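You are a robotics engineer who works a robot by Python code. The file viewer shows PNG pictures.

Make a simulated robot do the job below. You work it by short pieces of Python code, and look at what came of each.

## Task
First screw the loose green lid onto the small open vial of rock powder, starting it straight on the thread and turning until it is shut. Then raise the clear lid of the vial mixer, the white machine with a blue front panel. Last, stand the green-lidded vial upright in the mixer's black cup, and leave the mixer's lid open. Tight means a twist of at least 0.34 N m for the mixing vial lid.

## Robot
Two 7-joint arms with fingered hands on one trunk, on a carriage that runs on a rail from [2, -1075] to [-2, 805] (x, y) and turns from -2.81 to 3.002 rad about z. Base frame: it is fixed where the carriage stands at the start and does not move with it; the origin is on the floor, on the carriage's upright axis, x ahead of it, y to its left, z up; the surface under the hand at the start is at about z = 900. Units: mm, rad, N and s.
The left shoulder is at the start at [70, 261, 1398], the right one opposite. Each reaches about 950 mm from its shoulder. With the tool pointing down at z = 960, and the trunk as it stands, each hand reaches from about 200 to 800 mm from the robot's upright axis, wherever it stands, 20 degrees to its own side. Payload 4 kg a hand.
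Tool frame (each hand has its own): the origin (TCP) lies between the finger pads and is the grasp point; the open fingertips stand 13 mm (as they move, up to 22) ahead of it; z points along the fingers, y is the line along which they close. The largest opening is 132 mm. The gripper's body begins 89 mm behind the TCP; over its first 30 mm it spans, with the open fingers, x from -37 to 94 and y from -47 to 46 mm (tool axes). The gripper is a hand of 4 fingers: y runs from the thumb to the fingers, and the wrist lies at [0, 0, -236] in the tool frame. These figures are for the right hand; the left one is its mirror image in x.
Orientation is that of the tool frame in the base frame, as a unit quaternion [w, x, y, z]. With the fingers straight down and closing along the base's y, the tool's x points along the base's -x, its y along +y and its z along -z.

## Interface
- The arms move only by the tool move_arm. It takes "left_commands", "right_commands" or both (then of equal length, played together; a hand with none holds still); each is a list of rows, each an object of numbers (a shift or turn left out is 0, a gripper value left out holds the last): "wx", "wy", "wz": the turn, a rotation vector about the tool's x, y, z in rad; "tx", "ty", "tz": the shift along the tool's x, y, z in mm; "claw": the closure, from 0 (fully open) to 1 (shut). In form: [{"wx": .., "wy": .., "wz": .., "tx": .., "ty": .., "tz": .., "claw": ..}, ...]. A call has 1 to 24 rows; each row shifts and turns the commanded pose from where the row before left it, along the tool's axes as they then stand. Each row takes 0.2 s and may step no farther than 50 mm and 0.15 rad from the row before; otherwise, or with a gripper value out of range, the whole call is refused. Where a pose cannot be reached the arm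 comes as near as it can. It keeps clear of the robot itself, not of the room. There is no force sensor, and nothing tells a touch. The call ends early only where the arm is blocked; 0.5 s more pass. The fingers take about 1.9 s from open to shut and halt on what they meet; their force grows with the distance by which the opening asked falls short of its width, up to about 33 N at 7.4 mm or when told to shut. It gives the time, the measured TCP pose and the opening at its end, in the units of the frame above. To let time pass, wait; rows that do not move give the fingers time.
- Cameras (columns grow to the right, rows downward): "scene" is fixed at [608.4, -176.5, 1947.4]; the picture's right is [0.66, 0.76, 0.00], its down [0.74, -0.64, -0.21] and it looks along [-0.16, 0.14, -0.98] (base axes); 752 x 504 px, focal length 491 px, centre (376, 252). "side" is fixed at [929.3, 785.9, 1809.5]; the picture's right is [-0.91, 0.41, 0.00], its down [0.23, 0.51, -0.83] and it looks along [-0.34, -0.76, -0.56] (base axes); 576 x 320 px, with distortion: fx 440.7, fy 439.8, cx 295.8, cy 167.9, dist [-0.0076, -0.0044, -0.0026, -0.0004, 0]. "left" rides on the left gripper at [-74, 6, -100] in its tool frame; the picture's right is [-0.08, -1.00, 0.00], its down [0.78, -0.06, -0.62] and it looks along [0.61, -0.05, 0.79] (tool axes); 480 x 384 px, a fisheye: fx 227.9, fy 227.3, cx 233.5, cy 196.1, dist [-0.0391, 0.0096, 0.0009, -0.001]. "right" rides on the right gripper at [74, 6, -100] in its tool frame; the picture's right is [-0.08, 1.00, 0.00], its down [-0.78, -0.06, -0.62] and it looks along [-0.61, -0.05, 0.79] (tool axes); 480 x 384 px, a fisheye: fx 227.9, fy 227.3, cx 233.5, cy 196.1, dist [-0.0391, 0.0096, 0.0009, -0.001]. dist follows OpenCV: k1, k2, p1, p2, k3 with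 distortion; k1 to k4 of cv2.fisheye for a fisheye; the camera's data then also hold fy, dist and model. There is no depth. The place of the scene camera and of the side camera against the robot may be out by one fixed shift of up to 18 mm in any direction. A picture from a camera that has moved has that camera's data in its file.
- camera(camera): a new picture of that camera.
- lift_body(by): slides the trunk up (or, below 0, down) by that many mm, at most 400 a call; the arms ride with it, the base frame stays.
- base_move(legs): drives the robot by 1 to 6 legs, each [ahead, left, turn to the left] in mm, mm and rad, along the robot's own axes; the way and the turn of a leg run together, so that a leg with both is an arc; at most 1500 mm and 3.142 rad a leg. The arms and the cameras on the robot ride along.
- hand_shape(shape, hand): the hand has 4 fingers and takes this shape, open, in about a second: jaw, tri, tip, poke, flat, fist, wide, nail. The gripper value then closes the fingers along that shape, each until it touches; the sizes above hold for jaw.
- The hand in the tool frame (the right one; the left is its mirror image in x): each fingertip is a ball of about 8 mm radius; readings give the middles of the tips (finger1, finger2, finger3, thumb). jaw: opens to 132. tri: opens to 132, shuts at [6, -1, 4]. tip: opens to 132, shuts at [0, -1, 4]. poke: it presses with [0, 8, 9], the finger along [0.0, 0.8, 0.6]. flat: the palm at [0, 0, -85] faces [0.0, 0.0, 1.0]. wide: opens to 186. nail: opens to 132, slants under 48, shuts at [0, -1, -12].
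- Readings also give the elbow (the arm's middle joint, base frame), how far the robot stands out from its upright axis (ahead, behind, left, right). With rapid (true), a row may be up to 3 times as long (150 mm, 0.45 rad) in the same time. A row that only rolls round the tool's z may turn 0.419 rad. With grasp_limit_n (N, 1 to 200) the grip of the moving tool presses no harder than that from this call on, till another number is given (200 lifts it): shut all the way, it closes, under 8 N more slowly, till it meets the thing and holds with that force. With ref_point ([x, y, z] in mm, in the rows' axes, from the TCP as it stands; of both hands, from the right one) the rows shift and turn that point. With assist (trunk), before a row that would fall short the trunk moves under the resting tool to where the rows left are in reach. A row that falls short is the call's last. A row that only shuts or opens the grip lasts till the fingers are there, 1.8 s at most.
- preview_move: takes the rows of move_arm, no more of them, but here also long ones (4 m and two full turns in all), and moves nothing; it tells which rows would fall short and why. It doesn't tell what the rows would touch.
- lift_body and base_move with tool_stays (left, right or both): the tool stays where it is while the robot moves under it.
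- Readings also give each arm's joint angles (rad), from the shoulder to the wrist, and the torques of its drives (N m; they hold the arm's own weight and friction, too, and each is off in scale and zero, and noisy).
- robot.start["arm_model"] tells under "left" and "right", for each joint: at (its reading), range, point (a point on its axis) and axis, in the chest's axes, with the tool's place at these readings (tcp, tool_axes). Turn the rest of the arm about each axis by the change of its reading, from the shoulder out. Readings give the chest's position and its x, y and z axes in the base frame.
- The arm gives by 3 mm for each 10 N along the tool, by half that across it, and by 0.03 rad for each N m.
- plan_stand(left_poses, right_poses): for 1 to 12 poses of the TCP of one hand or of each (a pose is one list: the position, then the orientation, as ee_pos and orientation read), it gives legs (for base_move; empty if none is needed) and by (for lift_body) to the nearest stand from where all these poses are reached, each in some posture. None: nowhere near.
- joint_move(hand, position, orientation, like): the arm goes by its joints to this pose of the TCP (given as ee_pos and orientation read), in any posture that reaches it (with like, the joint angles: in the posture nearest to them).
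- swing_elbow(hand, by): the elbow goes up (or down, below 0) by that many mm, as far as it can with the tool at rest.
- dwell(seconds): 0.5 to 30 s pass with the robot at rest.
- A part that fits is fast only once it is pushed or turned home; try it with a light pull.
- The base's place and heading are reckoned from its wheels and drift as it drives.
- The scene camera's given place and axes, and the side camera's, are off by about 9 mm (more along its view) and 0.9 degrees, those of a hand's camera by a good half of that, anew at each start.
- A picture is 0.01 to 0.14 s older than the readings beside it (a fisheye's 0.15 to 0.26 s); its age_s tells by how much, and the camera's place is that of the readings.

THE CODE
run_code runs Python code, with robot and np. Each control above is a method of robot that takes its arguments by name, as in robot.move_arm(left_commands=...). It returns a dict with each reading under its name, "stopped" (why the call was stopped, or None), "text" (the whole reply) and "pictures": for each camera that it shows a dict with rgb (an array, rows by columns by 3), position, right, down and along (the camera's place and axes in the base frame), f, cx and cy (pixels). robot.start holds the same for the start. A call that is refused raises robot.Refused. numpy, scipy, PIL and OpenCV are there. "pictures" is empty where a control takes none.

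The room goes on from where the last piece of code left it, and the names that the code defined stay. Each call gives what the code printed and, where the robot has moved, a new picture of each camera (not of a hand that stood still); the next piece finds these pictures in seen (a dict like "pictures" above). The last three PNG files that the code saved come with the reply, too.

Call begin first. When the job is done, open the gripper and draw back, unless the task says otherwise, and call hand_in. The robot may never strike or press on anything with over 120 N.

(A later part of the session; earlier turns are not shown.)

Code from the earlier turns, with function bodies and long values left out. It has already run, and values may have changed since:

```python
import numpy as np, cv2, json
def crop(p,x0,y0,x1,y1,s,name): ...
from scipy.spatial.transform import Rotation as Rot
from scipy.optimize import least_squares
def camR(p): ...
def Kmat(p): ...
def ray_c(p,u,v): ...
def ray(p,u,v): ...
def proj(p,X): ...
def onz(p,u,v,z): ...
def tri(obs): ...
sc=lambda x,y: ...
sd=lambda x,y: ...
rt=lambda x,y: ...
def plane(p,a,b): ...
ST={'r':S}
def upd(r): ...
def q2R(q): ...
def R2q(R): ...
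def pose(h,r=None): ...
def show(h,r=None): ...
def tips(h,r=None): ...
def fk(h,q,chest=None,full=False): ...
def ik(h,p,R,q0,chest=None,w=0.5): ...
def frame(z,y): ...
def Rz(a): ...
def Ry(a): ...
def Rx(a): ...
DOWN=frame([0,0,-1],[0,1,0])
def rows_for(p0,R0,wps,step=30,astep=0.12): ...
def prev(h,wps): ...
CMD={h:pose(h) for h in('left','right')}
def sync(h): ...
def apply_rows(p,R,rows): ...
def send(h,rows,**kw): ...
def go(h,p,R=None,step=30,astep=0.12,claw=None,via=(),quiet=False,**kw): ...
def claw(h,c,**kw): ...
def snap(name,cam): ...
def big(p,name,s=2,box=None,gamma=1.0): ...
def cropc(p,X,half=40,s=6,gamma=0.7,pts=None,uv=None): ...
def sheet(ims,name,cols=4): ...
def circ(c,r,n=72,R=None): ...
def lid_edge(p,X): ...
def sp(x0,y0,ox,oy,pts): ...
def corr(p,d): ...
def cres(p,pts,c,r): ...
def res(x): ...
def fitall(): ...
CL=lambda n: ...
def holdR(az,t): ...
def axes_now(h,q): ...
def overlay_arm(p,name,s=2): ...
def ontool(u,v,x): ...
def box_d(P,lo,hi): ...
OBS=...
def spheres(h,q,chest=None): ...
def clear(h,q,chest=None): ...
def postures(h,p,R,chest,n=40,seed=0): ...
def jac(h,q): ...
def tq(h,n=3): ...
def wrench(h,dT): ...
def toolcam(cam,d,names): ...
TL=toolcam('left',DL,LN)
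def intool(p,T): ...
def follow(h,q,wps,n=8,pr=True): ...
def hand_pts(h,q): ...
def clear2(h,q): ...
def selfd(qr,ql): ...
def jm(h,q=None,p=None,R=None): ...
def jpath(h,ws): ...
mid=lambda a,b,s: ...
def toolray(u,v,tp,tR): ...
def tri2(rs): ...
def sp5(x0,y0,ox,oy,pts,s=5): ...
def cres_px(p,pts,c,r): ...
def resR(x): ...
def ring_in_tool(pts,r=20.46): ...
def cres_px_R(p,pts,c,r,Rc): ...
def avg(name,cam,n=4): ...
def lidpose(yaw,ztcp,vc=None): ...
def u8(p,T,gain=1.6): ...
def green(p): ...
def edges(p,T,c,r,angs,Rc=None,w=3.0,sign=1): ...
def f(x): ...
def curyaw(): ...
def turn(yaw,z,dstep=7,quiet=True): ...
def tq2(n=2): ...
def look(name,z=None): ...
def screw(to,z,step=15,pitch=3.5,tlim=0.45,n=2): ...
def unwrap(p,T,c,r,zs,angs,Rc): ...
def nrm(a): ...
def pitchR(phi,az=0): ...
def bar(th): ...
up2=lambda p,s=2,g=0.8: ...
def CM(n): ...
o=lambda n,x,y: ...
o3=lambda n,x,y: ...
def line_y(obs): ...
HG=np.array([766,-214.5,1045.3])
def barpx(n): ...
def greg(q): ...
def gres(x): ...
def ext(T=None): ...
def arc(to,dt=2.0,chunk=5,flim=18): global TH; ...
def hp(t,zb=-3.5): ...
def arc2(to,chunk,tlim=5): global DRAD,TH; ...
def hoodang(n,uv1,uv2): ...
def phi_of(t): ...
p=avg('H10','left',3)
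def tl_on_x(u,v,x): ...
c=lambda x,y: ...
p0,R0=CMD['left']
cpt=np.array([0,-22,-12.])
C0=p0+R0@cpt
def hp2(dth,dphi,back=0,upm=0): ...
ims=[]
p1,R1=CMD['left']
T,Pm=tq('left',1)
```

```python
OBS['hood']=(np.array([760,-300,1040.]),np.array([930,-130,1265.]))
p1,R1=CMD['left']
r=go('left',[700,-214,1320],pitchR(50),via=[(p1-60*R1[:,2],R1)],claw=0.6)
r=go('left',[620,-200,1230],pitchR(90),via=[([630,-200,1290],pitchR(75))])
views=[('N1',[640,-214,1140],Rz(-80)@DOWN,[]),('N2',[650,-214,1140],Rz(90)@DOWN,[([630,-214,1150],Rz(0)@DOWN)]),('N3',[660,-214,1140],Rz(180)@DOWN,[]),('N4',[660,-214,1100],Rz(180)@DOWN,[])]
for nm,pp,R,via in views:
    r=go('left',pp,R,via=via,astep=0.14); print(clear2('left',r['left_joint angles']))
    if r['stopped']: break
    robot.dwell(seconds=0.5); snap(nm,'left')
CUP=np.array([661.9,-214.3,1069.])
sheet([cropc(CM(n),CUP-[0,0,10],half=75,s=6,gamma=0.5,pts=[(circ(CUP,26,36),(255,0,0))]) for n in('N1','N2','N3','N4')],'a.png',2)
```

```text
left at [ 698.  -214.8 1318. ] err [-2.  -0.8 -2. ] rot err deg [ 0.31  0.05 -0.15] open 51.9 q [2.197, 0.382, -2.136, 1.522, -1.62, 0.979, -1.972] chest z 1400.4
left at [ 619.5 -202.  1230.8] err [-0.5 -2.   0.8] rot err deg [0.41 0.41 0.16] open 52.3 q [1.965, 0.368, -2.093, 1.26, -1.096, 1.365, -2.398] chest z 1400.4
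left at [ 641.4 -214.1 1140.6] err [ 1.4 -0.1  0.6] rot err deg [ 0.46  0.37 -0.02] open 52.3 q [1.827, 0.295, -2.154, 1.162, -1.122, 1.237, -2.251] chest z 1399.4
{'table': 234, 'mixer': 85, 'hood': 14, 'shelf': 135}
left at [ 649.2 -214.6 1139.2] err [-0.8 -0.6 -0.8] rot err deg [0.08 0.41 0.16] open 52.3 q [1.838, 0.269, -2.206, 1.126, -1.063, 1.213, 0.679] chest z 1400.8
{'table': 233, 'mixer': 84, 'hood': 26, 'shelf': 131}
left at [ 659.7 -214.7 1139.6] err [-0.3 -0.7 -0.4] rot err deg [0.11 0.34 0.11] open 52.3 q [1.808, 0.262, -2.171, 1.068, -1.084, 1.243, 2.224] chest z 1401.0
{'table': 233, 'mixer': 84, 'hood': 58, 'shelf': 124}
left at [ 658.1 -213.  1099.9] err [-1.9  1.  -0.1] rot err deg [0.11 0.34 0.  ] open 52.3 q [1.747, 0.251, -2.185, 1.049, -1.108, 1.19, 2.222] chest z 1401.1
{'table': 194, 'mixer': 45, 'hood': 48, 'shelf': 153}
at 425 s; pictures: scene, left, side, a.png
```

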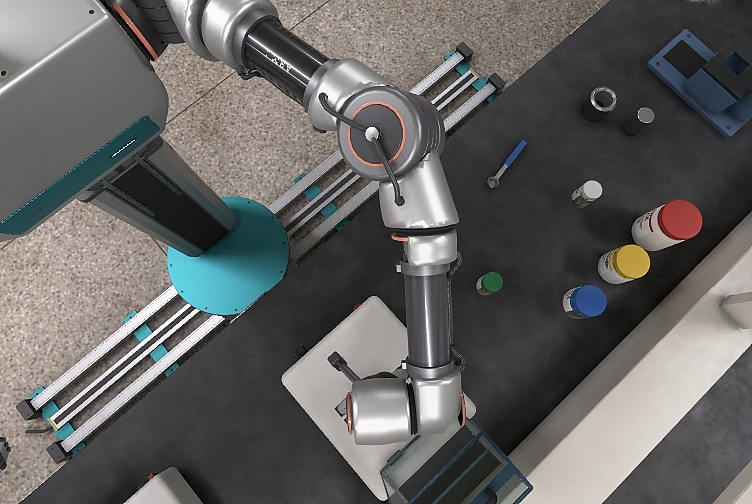

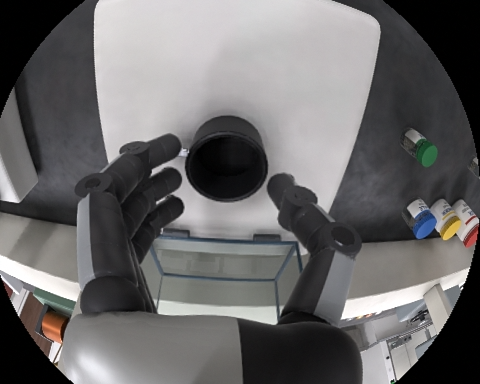

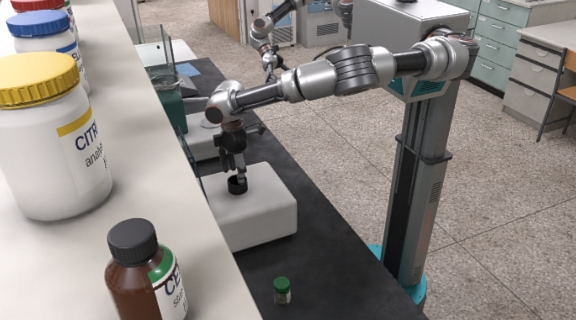

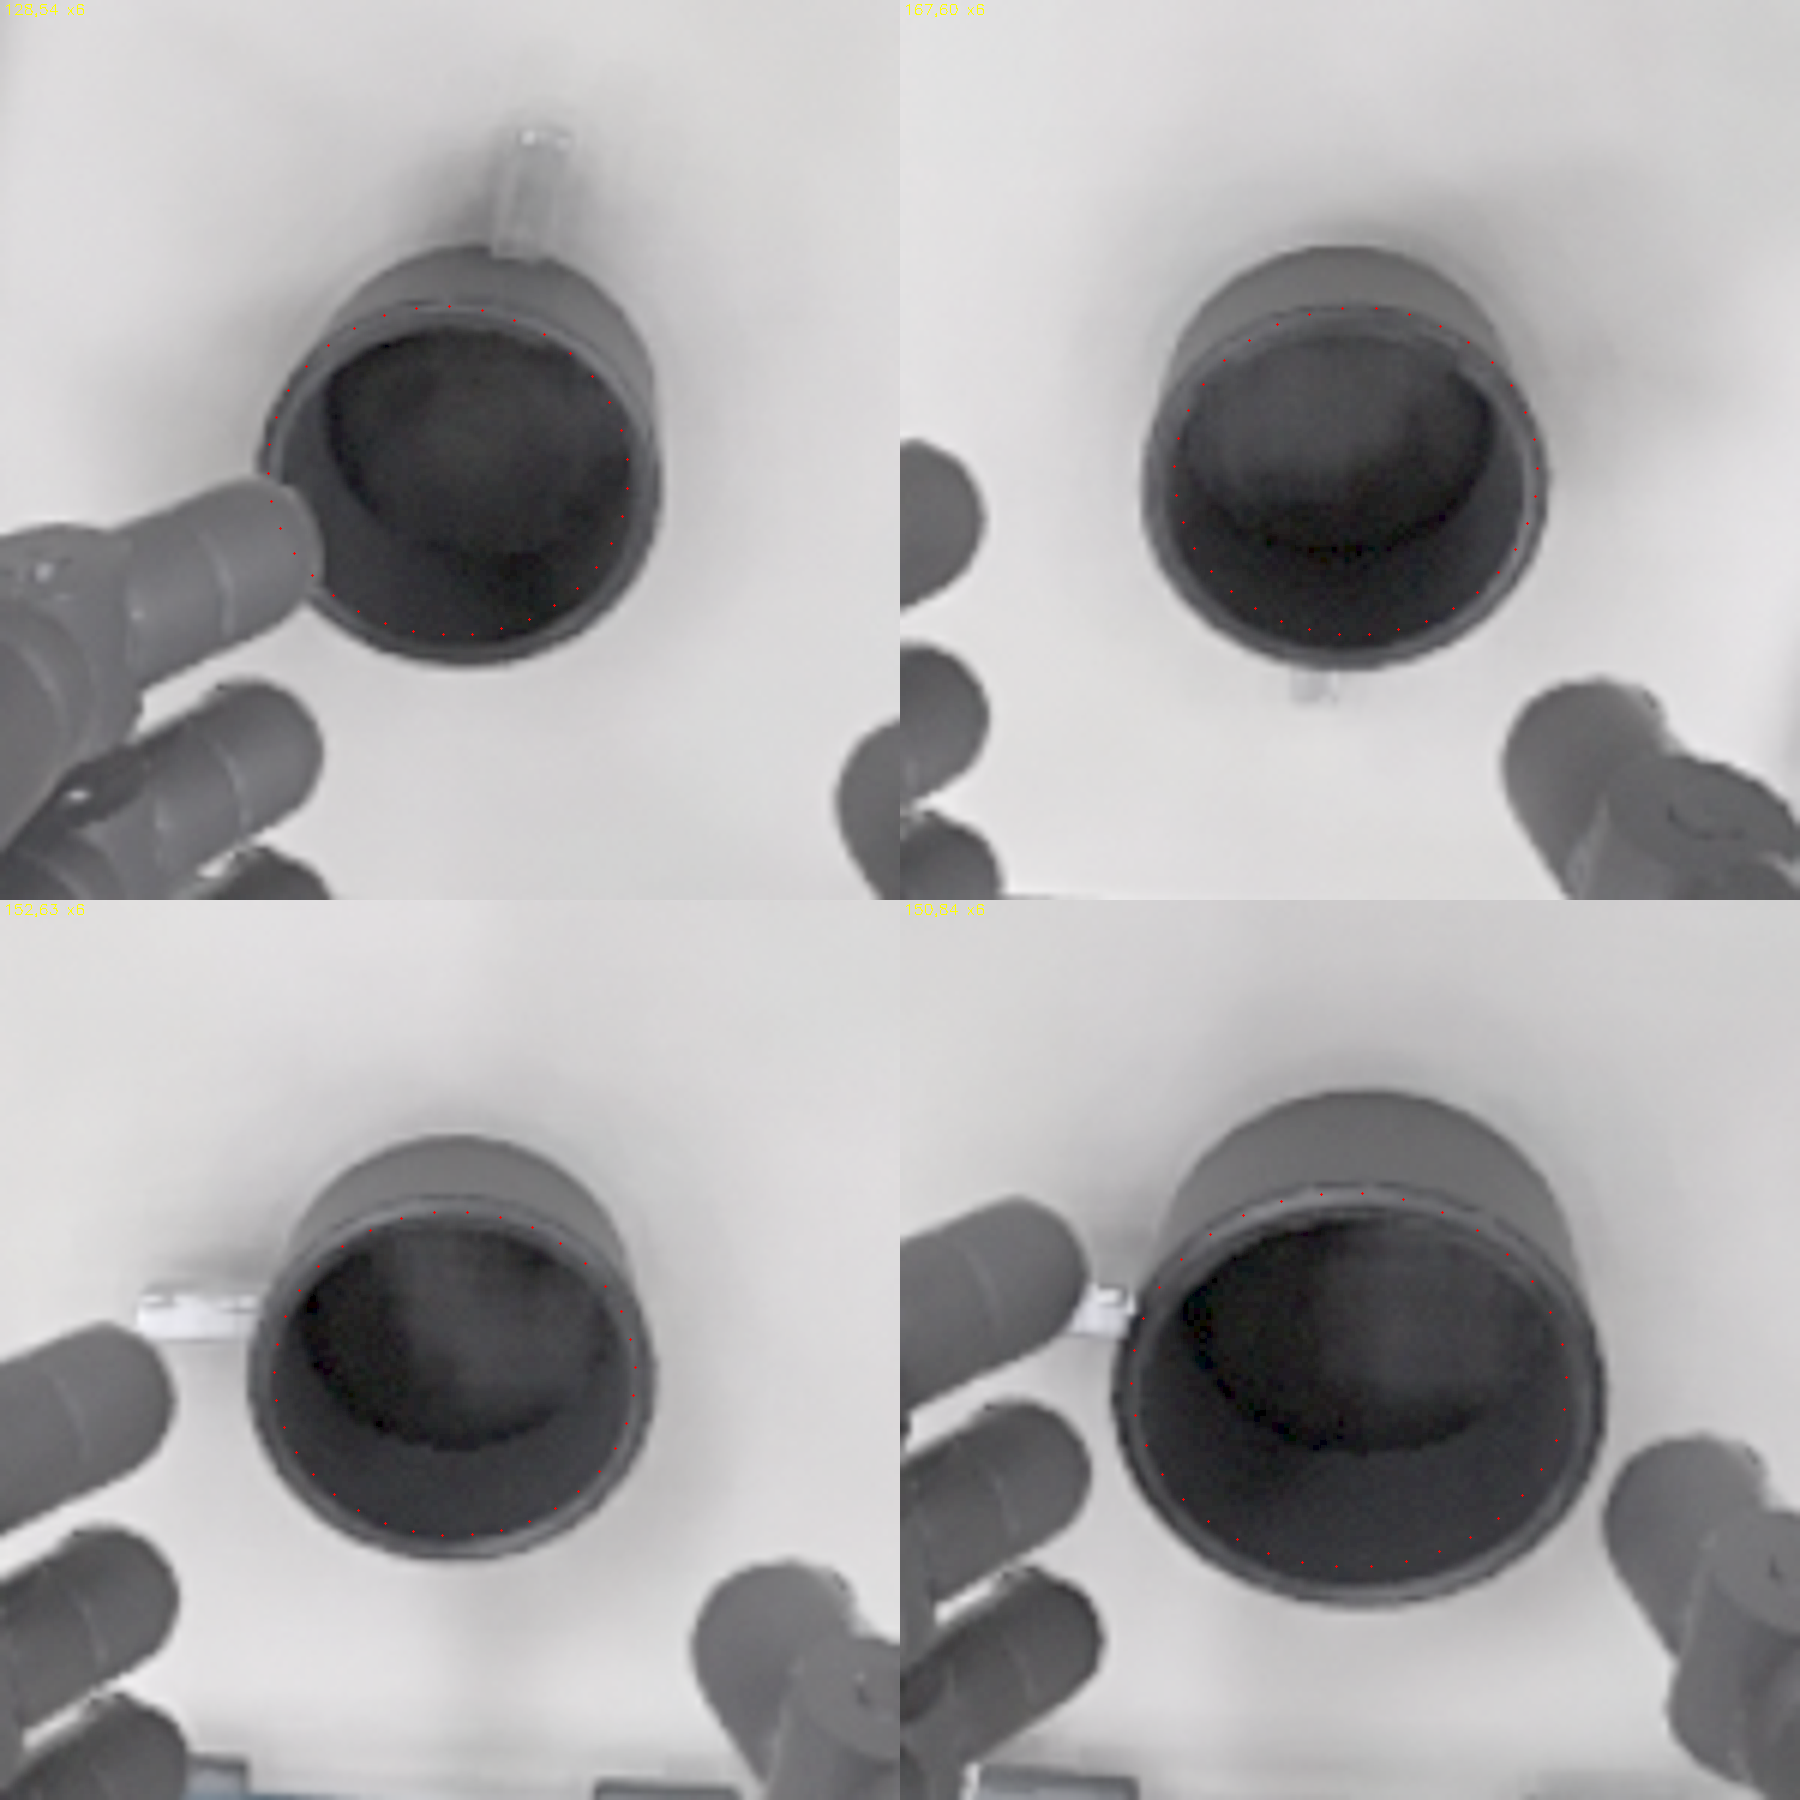

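```python
def org(n,X,half): u,v=proj(CM(n),X)[0]; return int(round(u))-half,int(round(v))-half
CE={}
for n,(ox,oy),pts in (('N1',(0,0),[(259,462),(664,490),(470,668),(435,298),(600,612)]),('N2',(900,0),[(1141,490),(1549,480),(1350,671),(1345,305),(1200,615),(1495,610)]),('N3',(0,900),[(247,1378),(657,1378),(452,1560),(452,1194),(305,1505),(600,1503)]),('N4',(900,900),[(1111,1395),(1608,1395),(1362,1611),(1360,1182),(1180,1542),(1538,1542)])):
    x0,y0=org(n,CUP-[0,0,10],75); CE[n]=sp(x0,y0,ox,oy,pts)
s=least_squares(lambda x:np.concatenate([cres(CM(n),CE[n],x[:3],x[3]) for n in CE]),[662,-214,1072,29]); print('cup rim',s.x,s.fun.std()); CUPF=s.x
for n in CE:
    print(n,least_squares(lambda x:cres(CM(n),CE[n],np.r_[x,CUPF[2]],CUPF[3]),CUPF[:2]).x)
x0,y0=org('N4',CUP-[0,0,10],75)
for nm,pt,r_ in(('floor far edge',(1365,1452),25.7),('base near edge',(1365,1089),-28.5)):
    oo,d=ray(CM('N4'),*sp(x0,y0,900,900,[pt])[0]); print(nm,oo+d*(CUPF[0]+r_-oo[0])/d[0])
r=go('left',[655,60,1060],Rz(90)@DOWN,via=[([650,-214,1180],Rz(180)@DOWN),([620,0,1180],Rz(130)@DOWN)]); robot.dwell(seconds=0.5); snap('V1','left')
r=go('left',[660,106,1020],Rz(180)@DOWN); robot.dwell(seconds=0.5); snap('V2','left')
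VE2={}
for n in('V1','V2'):
    p=CM(n); c=np.array([660,106.5,971.]); 
    VE2[n]=lid_edge(p,c)
s=least_squares(lambda x:np.concatenate([cres(CM(n),VE2[n],x[:3],19.65) for n in VE2]),[660,106,971],loss='soft_l1'); print('vial top',s.x,s.fun.std()); VT=s.x
for n in VE2: print(n,least_squares(lambda x:cres(CM(n),VE2[n],np.r_[x,971.3],19.65),VT[:2],loss='soft_l1').x)
sheet([cropc(CM(n),VT,half=60,s=6,pts=[(circ(VT,19.65,36),(255,0,0))]) for n in VE2],'a.png')
```

```text
cup rim [ 660.29 -214.3  1075.38   28.51] 0.7140101156221115
N1 [ 659.78 -215.48]
N2 [ 660.27 -214.48]
N3 [ 659.93 -214.71]
N4 [ 660.93 -213.04]
floor far edge [ 685.99 -211.08 1044.23]
base near edge [ 631.79 -214.75 1043.51]
left at [ 654.7   59.4 1060. ] err [-0.3 -0.6  0. ] rot err deg [ 0.    0.65 -0.32] open 52.3 q [1.646, 0.744, -2.082, 1.058, -1.279, 1.213, 0.241] chest z 1401.4
left at [ 659.4  106.6 1021.7] err [-0.6  0.6  1.7] rot err deg [0.11 0.11 0.11] open 52.3 q [1.581, 0.749, -2.154, 0.932, -1.197, 1.127, 1.669] chest z 1403.9
vial top [659.07 107.75 970.71] 1.0668301475407933
V1 [659.51 107.69]
V2 [658.35 107.85]
at 433 s; pictures: scene, left, side, a.png
```

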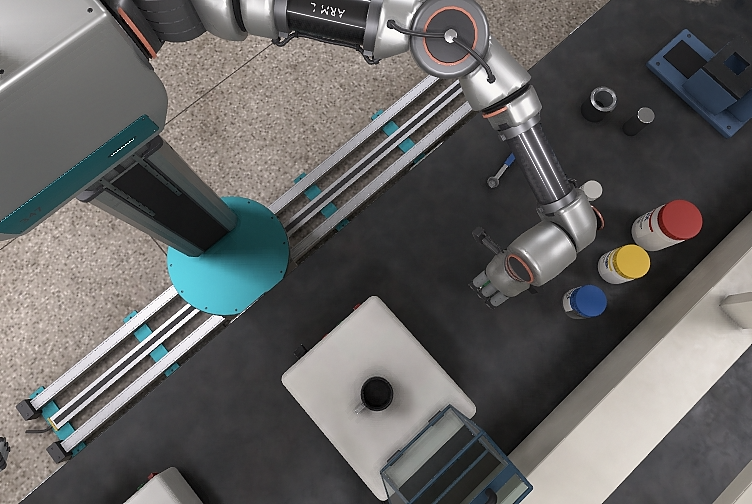

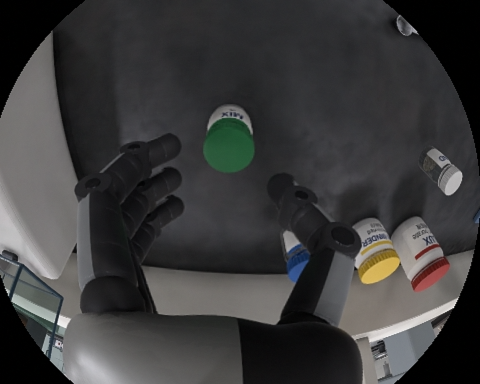

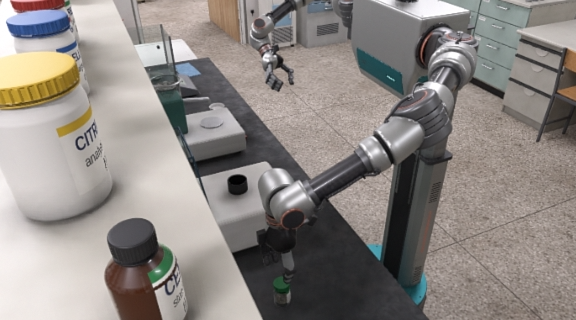

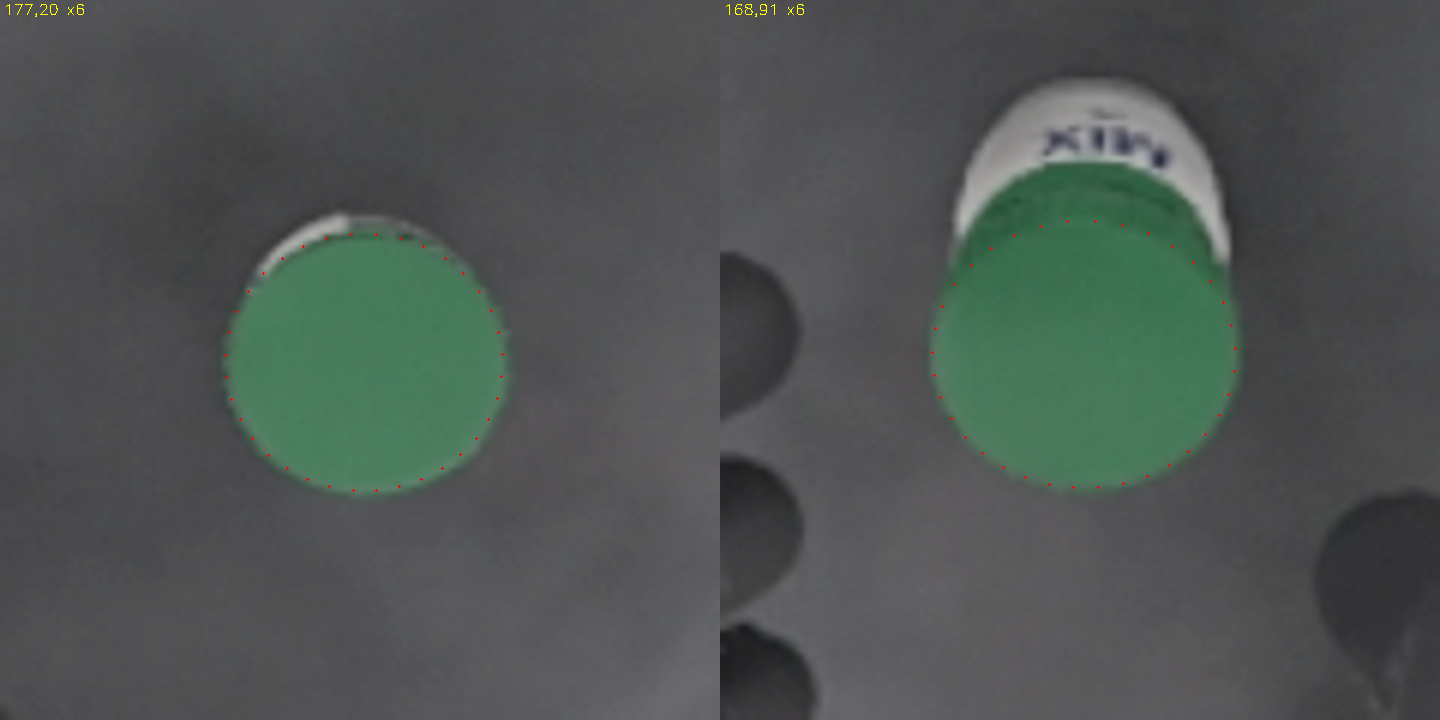

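```python
CMD['left']=(CMD['left'][0]+np.array([-0.5,0,0.3]),Rot.from_rotvec(np.radians([0.1,0.3,0.0])).as_matrix()@CMD['left'][1])
R180=Rz(180)@DOWN
r=go('left',[659,106.5,985],R180,step=10); r=go('left',[659,106.5,970.5],R180,step=4); T0v,Pm=tq('left',2)
p=avg('V3','left',2); c=np.array([0,-1.2,-0.8])
E=edges(p,TL,c,19.7,list(range(-90,100,6)),w=5)
cc=least_squares(lambda x:cres_px_R(TL,E,np.r_[x,c[2]],19.7,np.eye(3)),c[:2],loss='soft_l1',f_scale=.3).x; print('lid in tool',cc,Pm)
sheet([cropc(u8(p,TL),c,half=80,s=5,pts=[(circ(c,19.7,36),(255,0,0)),(np.array(ST['r']['left_fingertips']),(255,255,0))])],'a.png')
```

```text
left at [658.4 106.4 985. ] err [-0.6 -0.1  0. ] rot err deg [0.23 0.34 0.  ] open 52.3 q [1.52, 0.73, -2.143, 0.892, -1.19, 1.089, 1.649] chest z 1398.4
left at [659.7 107.5 972.5] err [0.7 1.  2. ] rot err deg [0.11 0.11 0.  ] open 52.3 q [1.489, 0.714, -2.138, 0.859, -1.183, 1.073, 1.632] chest z 1398.4
lid in tool [-1.03 -1.5 ] [659.55 107.45 972.55]
at 437 s; pictures: scene, left, side, a.png
```

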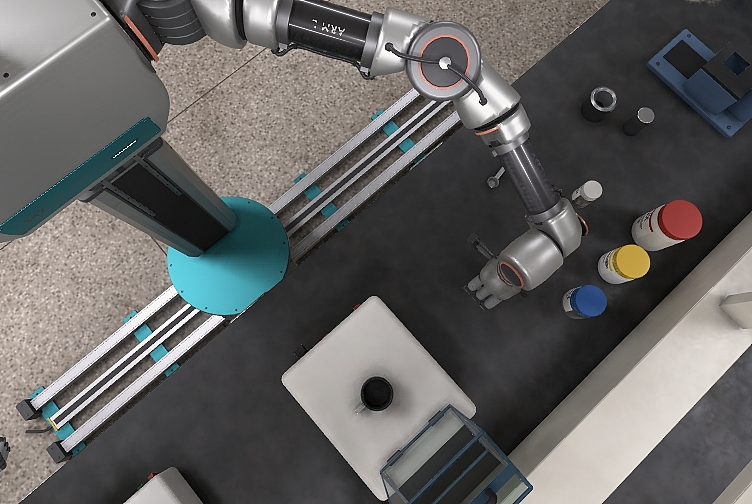

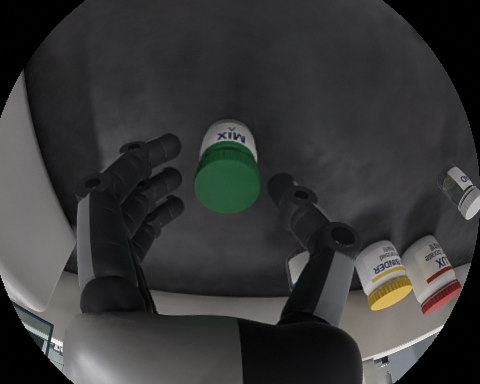

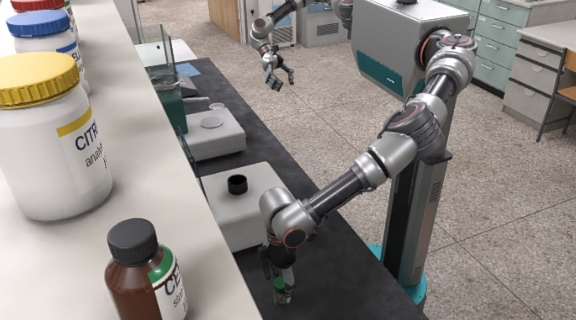

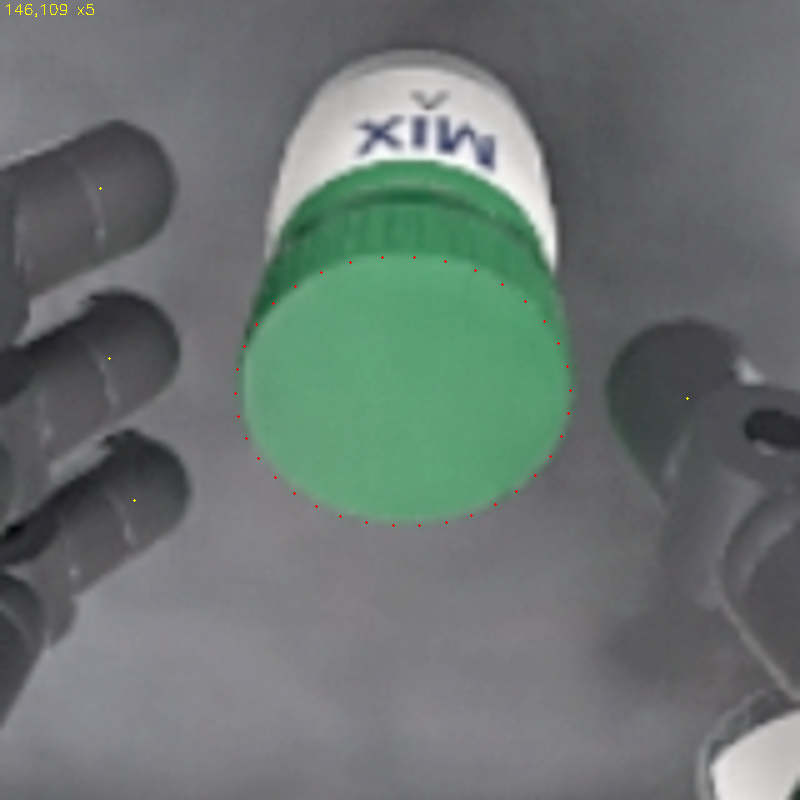

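```python
r=go('left',[658.7,106.7,969.8],R180)
claw('left',0.66); claw('left',1.0,grasp_limit_n=6); robot.dwell(seconds=1.0); claw('left',1.0,grasp_limit_n=14); robot.dwell(seconds=0.5)
pa=avg('V4','left',2)
r=go('left',[658.7,106.7,990],R180,step=4); r=go('left',[655,100,1060],R180,step=15); robot.dwell(seconds=0.5); print(ST['r']['left_fingertips'])
pb=avg('V5','left',2)
c=np.array([-0.5,-1.5,-0.8])
sheet([cropc(u8(p,TL),c+[0,0,15],half=70,s=6,pts=[(circ(c,19.7,36),(255,0,0)),(circ(c+[0,0,67],21,36),(255,255,0))]) for p in(pa,pb)],'a.png')
big(robot.camera(camera='side')['pictures']['side'],'b.png',8,box=(230,190,340,320),gamma=0.7)
```

```text
left at [657.7 106.6 971. ] err [-1.  -0.1  1.2] rot err deg [0.11 0.11 0.  ] open 52.3 q [1.489, 0.717, -2.14, 0.866, -1.187, 1.07, 1.637] chest z 1398.4
left opening 45.5 [[-22.8, 31.4, 4.8], [-1.1, 31.0, 5.2], [23.3, 31.1, 5.1], [-0.3, -30.5, 3.0]]
left opening 33.8 [[-23.2, 18.5, 5.0], [0.5, 25.3, 5.8], [22.9, 17.5, 5.4], [0.2, -30.0, 2.9]]
left opening 26.8 [[-22.4, 6.1, 4.1], [-0.5, 25.7, 4.8], [23.5, 13.7, 4.5], [-0.2, -28.0, 2.4]]
left at [658.3 105.2 991.5] err [-0.4 -1.5  1.5] rot err deg [ 0.11  0.23 -0.11] open 26.1 q [1.529, 0.733, -2.138, 0.899, -1.197, 1.1, 1.653] chest z 1398.4
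left at [ 654.6  101.3 1061.4] err [-0.4  1.3  1.4] rot err deg [ 0.11 -0.   -0.23] open 25.6 q [1.672, 0.791, -2.135, 1.026, -1.239, 1.196, 1.723] chest z 1398.3
[[-22.8, 6.4, 5.0], [-0.5, 24.6, 5.0], [22.6, 13.5, 5.4], [-0.2, -28.0, 2.4]]
at 445 s; pictures: scene, left, side, a.png, b.png
```

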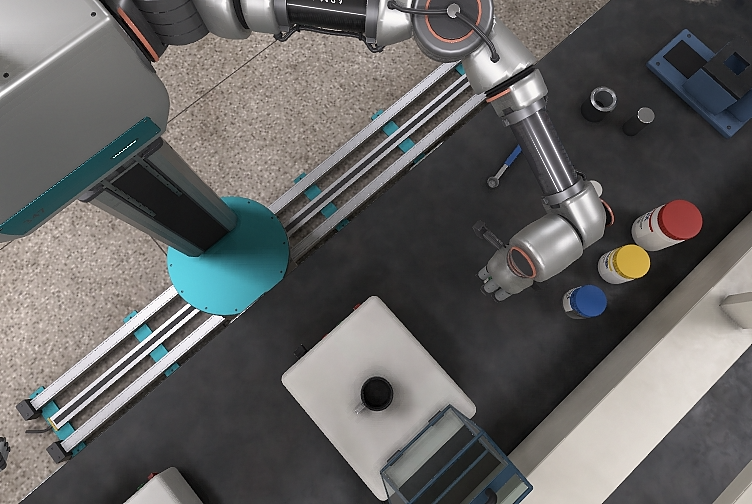

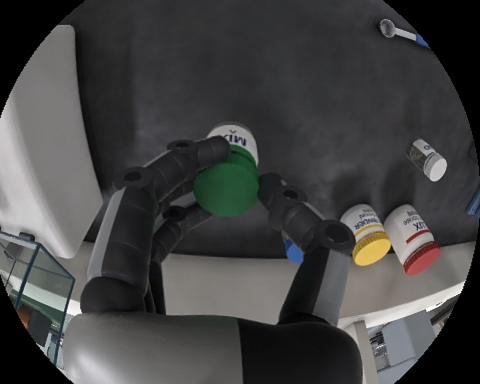

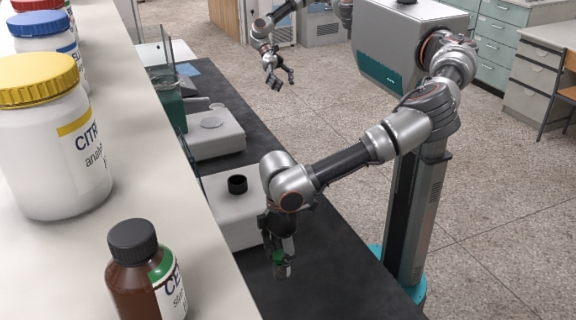

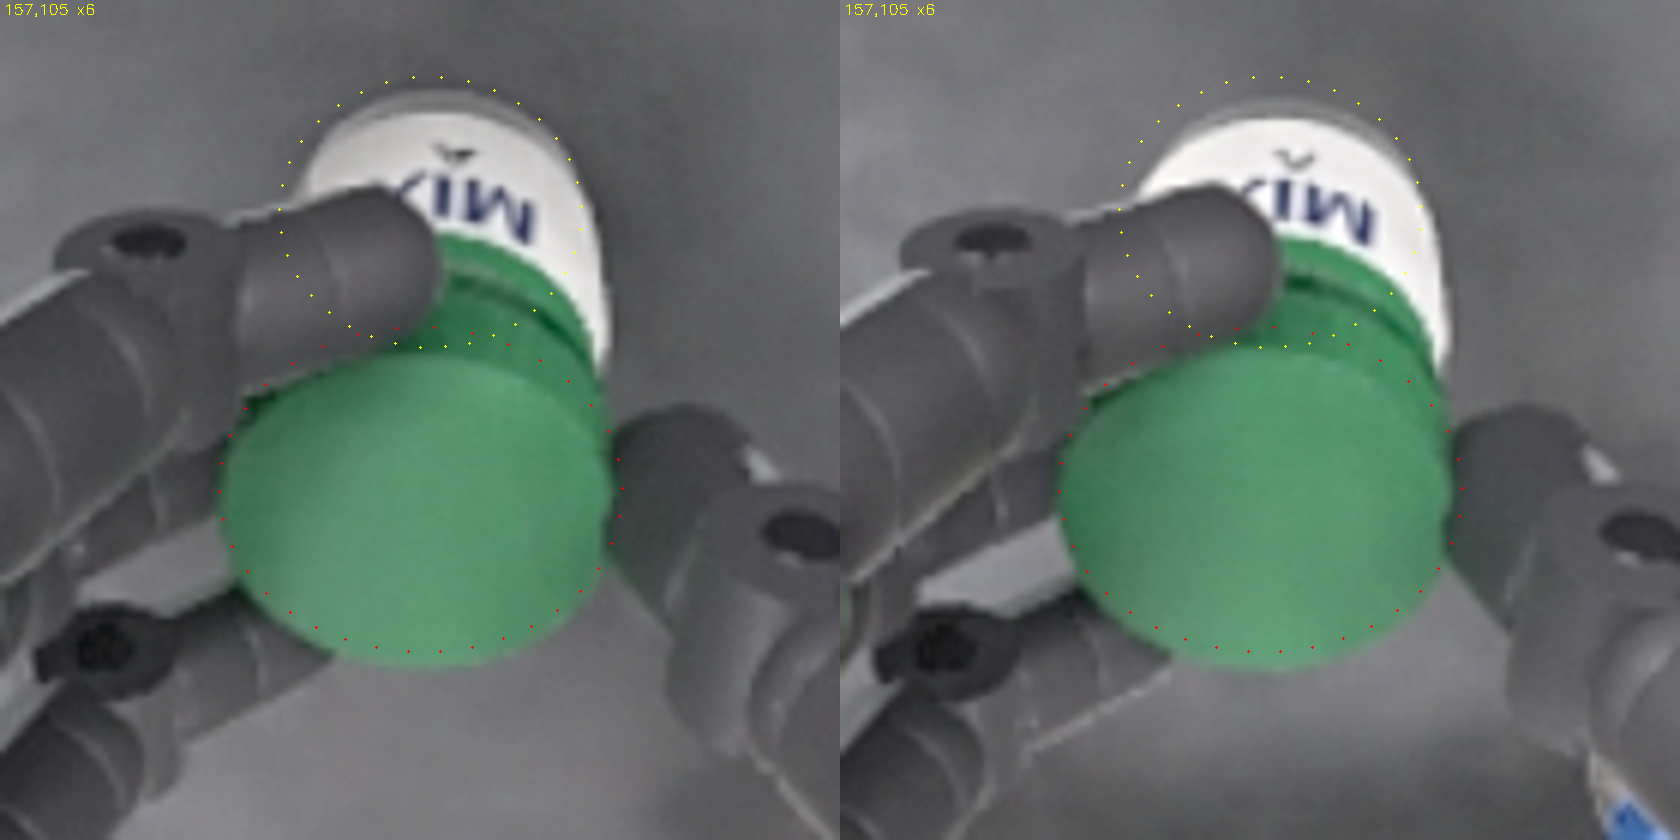

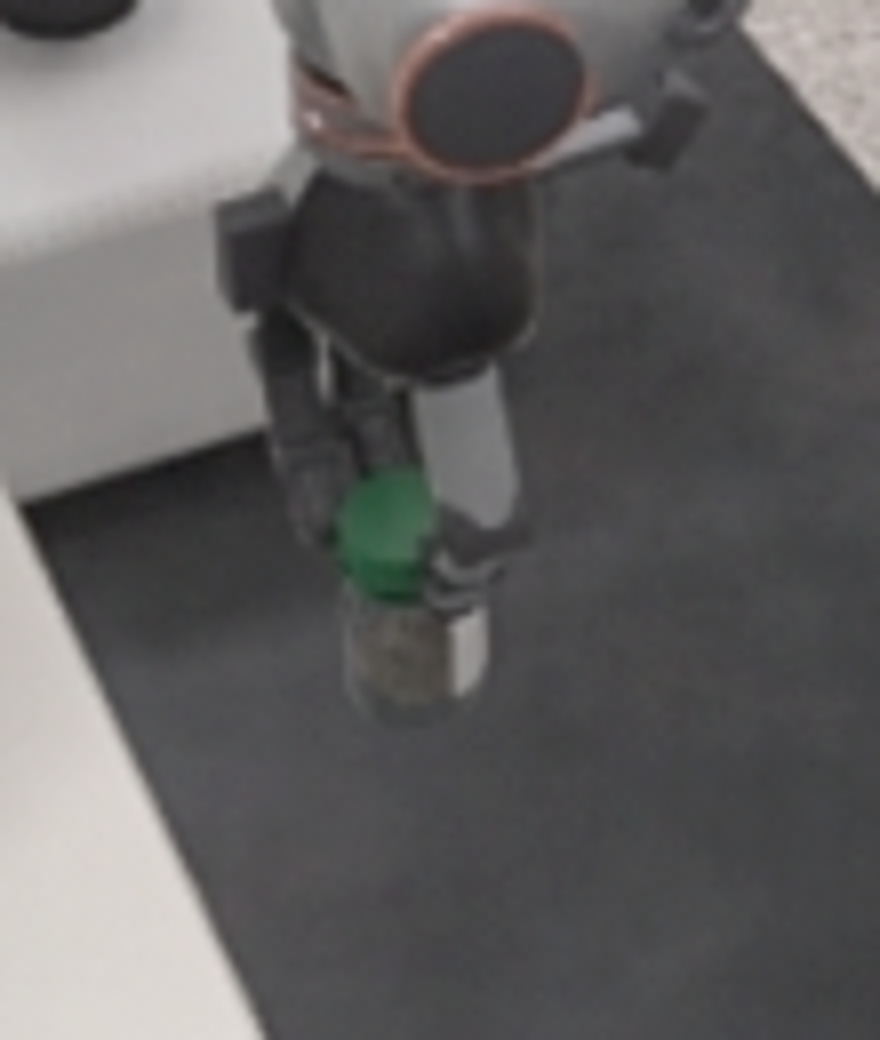

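```python
VB=np.array([1.5,-1.8,0.]); TC=np.array([660.2,-214.5,0])-R180@VB
r=go('left',TC+[0,0,1190],R180,via=[([645,80,1190],R180)],step=20)
r=go('left',TC+[0,0,1154],R180,step=8); T0v,Pm=tq('left',2); print(Pm)
p=avg('V6','left',2); tp,tR=CMD['left']; cup_t=tR.T@(CUPF[:3]-tp); c=np.array([1.5,-0.9,-0.8])
sheet([cropc(u8(p,TL,1.0),c+[0,0,35],half=70,s=7,gamma=0.55,pts=[(circ(c,19.7,36),(255,0,0)),(circ(VB+[0,0,67],21,36),(255,255,0)),(circ(cup_t,28.5,48),(0,255,255))])],'a.png')
big(robot.camera(camera='side')['pictures']['side'],'b.png',10,box=(195,120,285,215),gamma=0.7)
```

```text
left at [ 659.7 -216.7 1192.2] err [ 1.  -0.4  2.2] rot err deg [-0.11 -0.23  0.  ] open 25.4 q [1.859, 0.281, -2.07, 1.066, -1.119, 1.356, 2.236] chest z 1394.0
left at [ 658.7 -216.2 1152.7] err [ 0.   0.1 -1.3] rot err deg [-0.11 -0.11  0.  ] open 25.4 q [1.806, 0.281, -2.084, 1.077, -1.147, 1.302, 2.248] chest z 1394.0
[ 658.6  -216.35 1153.05]
at 453 s; pictures: scene, left, side, a.png, b.png
```

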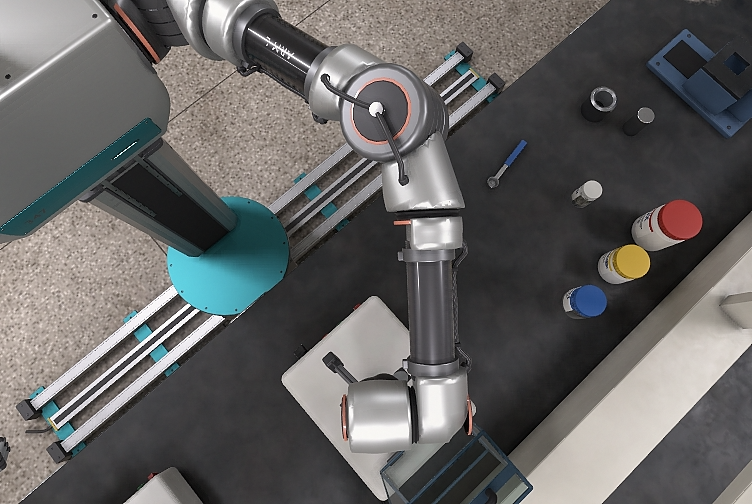

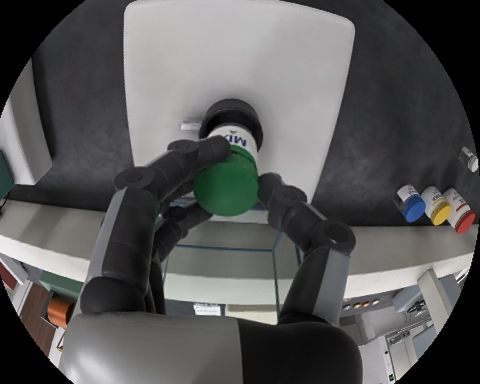

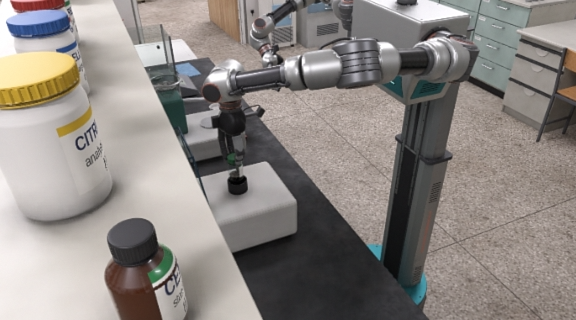

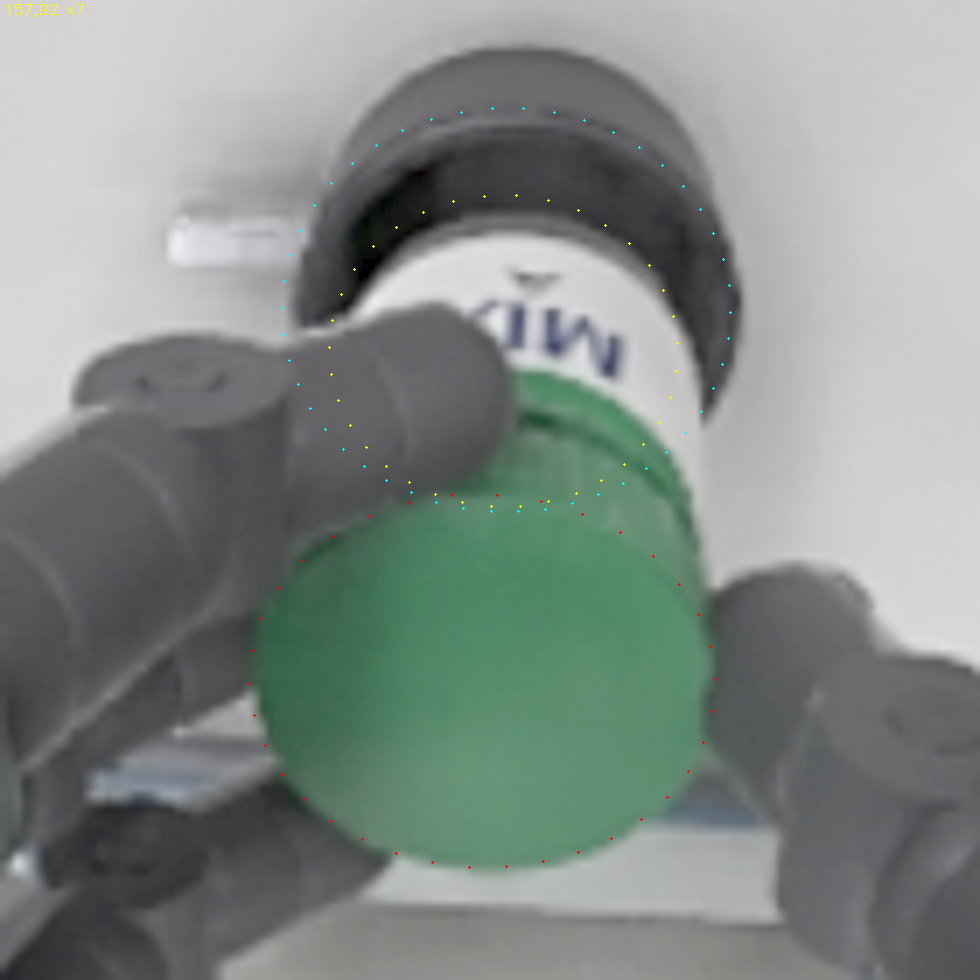

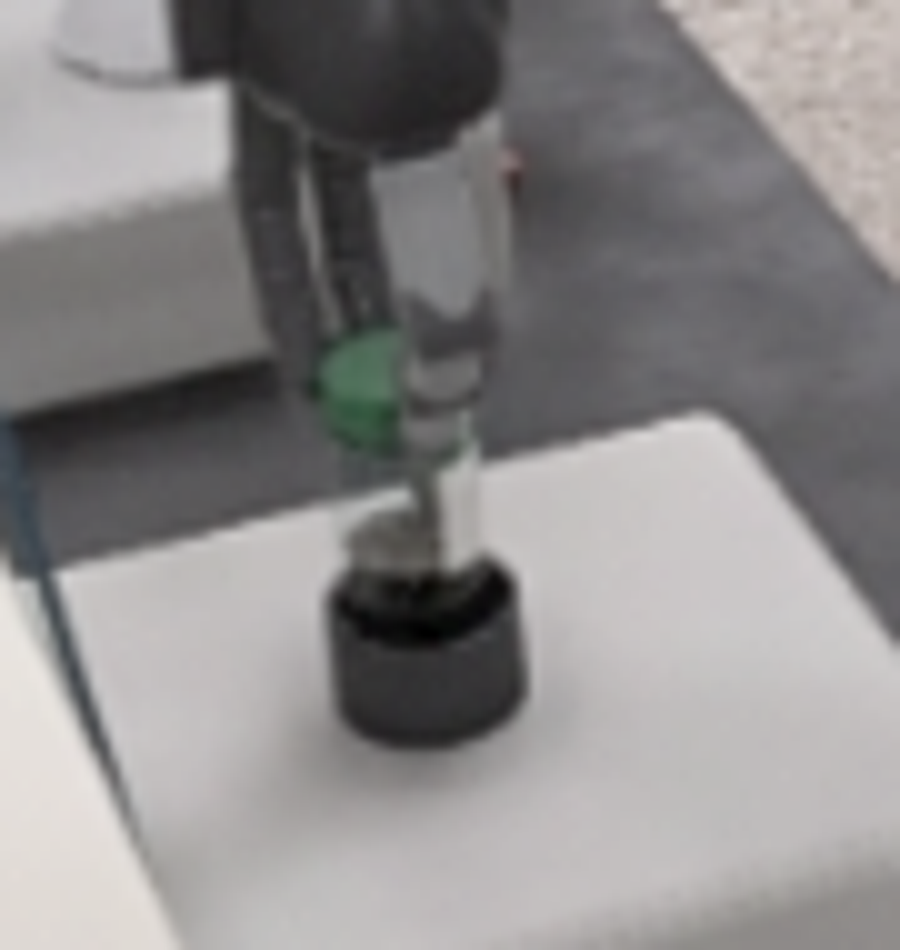

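```python
TC=TC+[-0.6,0.8,0]
go('left',TC+[0,0,1149],R180,step=3); T0v,Pm=tq('left',2); F0=ext(T0v)
for z in (1145,1141,1136,1130,1124,1121,1119,1117.5,1116,1115,1114,1113,1112,1111,1110):
    r=go('left',TC+[0,0,z],R180,step=2.5,quiet=True); T,Pm=tq('left',2); F=ext(T)-F0; print(z,Pm,F)
    if F[2]>2.0 or np.hypot(*F[:2])>5 or r['stopped']: break
p=avg('V7','left',2); tp,tR=CMD['left']; cup_t=tR.T@(CUPF[:3]-tp)
sheet([cropc(u8(p,TL,1.0),c+[0,0,25],half=70,s=7,gamma=0.55,pts=[(circ(c,19.7,36),(255,0,0)),(circ(cup_t,28.5,48),(0,255,255))])],'a.png')
big(robot.camera(camera='side')['pictures']['side'],'b.png',10,box=(195,120,285,215),gamma=0.7)
```

```text
left at [ 657.6 -216.7 1150.1] err [-0.5 -1.2  1.1] rot err deg [-0.11 -0.11  0.  ] open 25.4 q [1.801, 0.283, -2.086, 1.082, -1.152, 1.292, 2.253] chest z 1394.0
1145 [ 657.8  -216.8  1145.35] [ 1.01 -1.21 -0.69  0.27  0.3  -0.01]
1141 [ 657.75 -216.6  1141.85] [ 1.05 -1.19 -0.4   0.29  0.27  0.01]
1136 [ 656.7 -217.  1137.3] [ 0.54 -1.   -0.41  0.24  0.15 -0.01]
1130 [ 657.6  -216.15 1129.6 ] [ 1.03 -1.48 -0.42  0.36  0.25 -0.01]
1124 [ 658.85 -216.6  1124.9 ] [ 0.56 -1.65 -0.3   0.39  0.13  0.01]
1121 [ 657.9  -216.5  1121.45] [ 0.11 -0.68 -0.49  0.15  0.04  0.  ]
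1119 [ 659.4  -217.3  1120.05] [ 0.18 -0.74 -0.41  0.14  0.07 -0.  ]
1117.5 [ 659.2  -216.6  1117.85] [ 0.41 -0.96 -0.49  0.22  0.14 -0.01]
1116 [ 659.05 -215.8  1116.15] [ 0.12 -0.6   0.43  0.17  0.08 -0.01]
1115 [ 658.6  -217.15 1116.2 ] [ 0.39 -0.69  2.17  0.25  0.02  0.01]
at 472 s; pictures: scene, left, side, a.png, b.png
```

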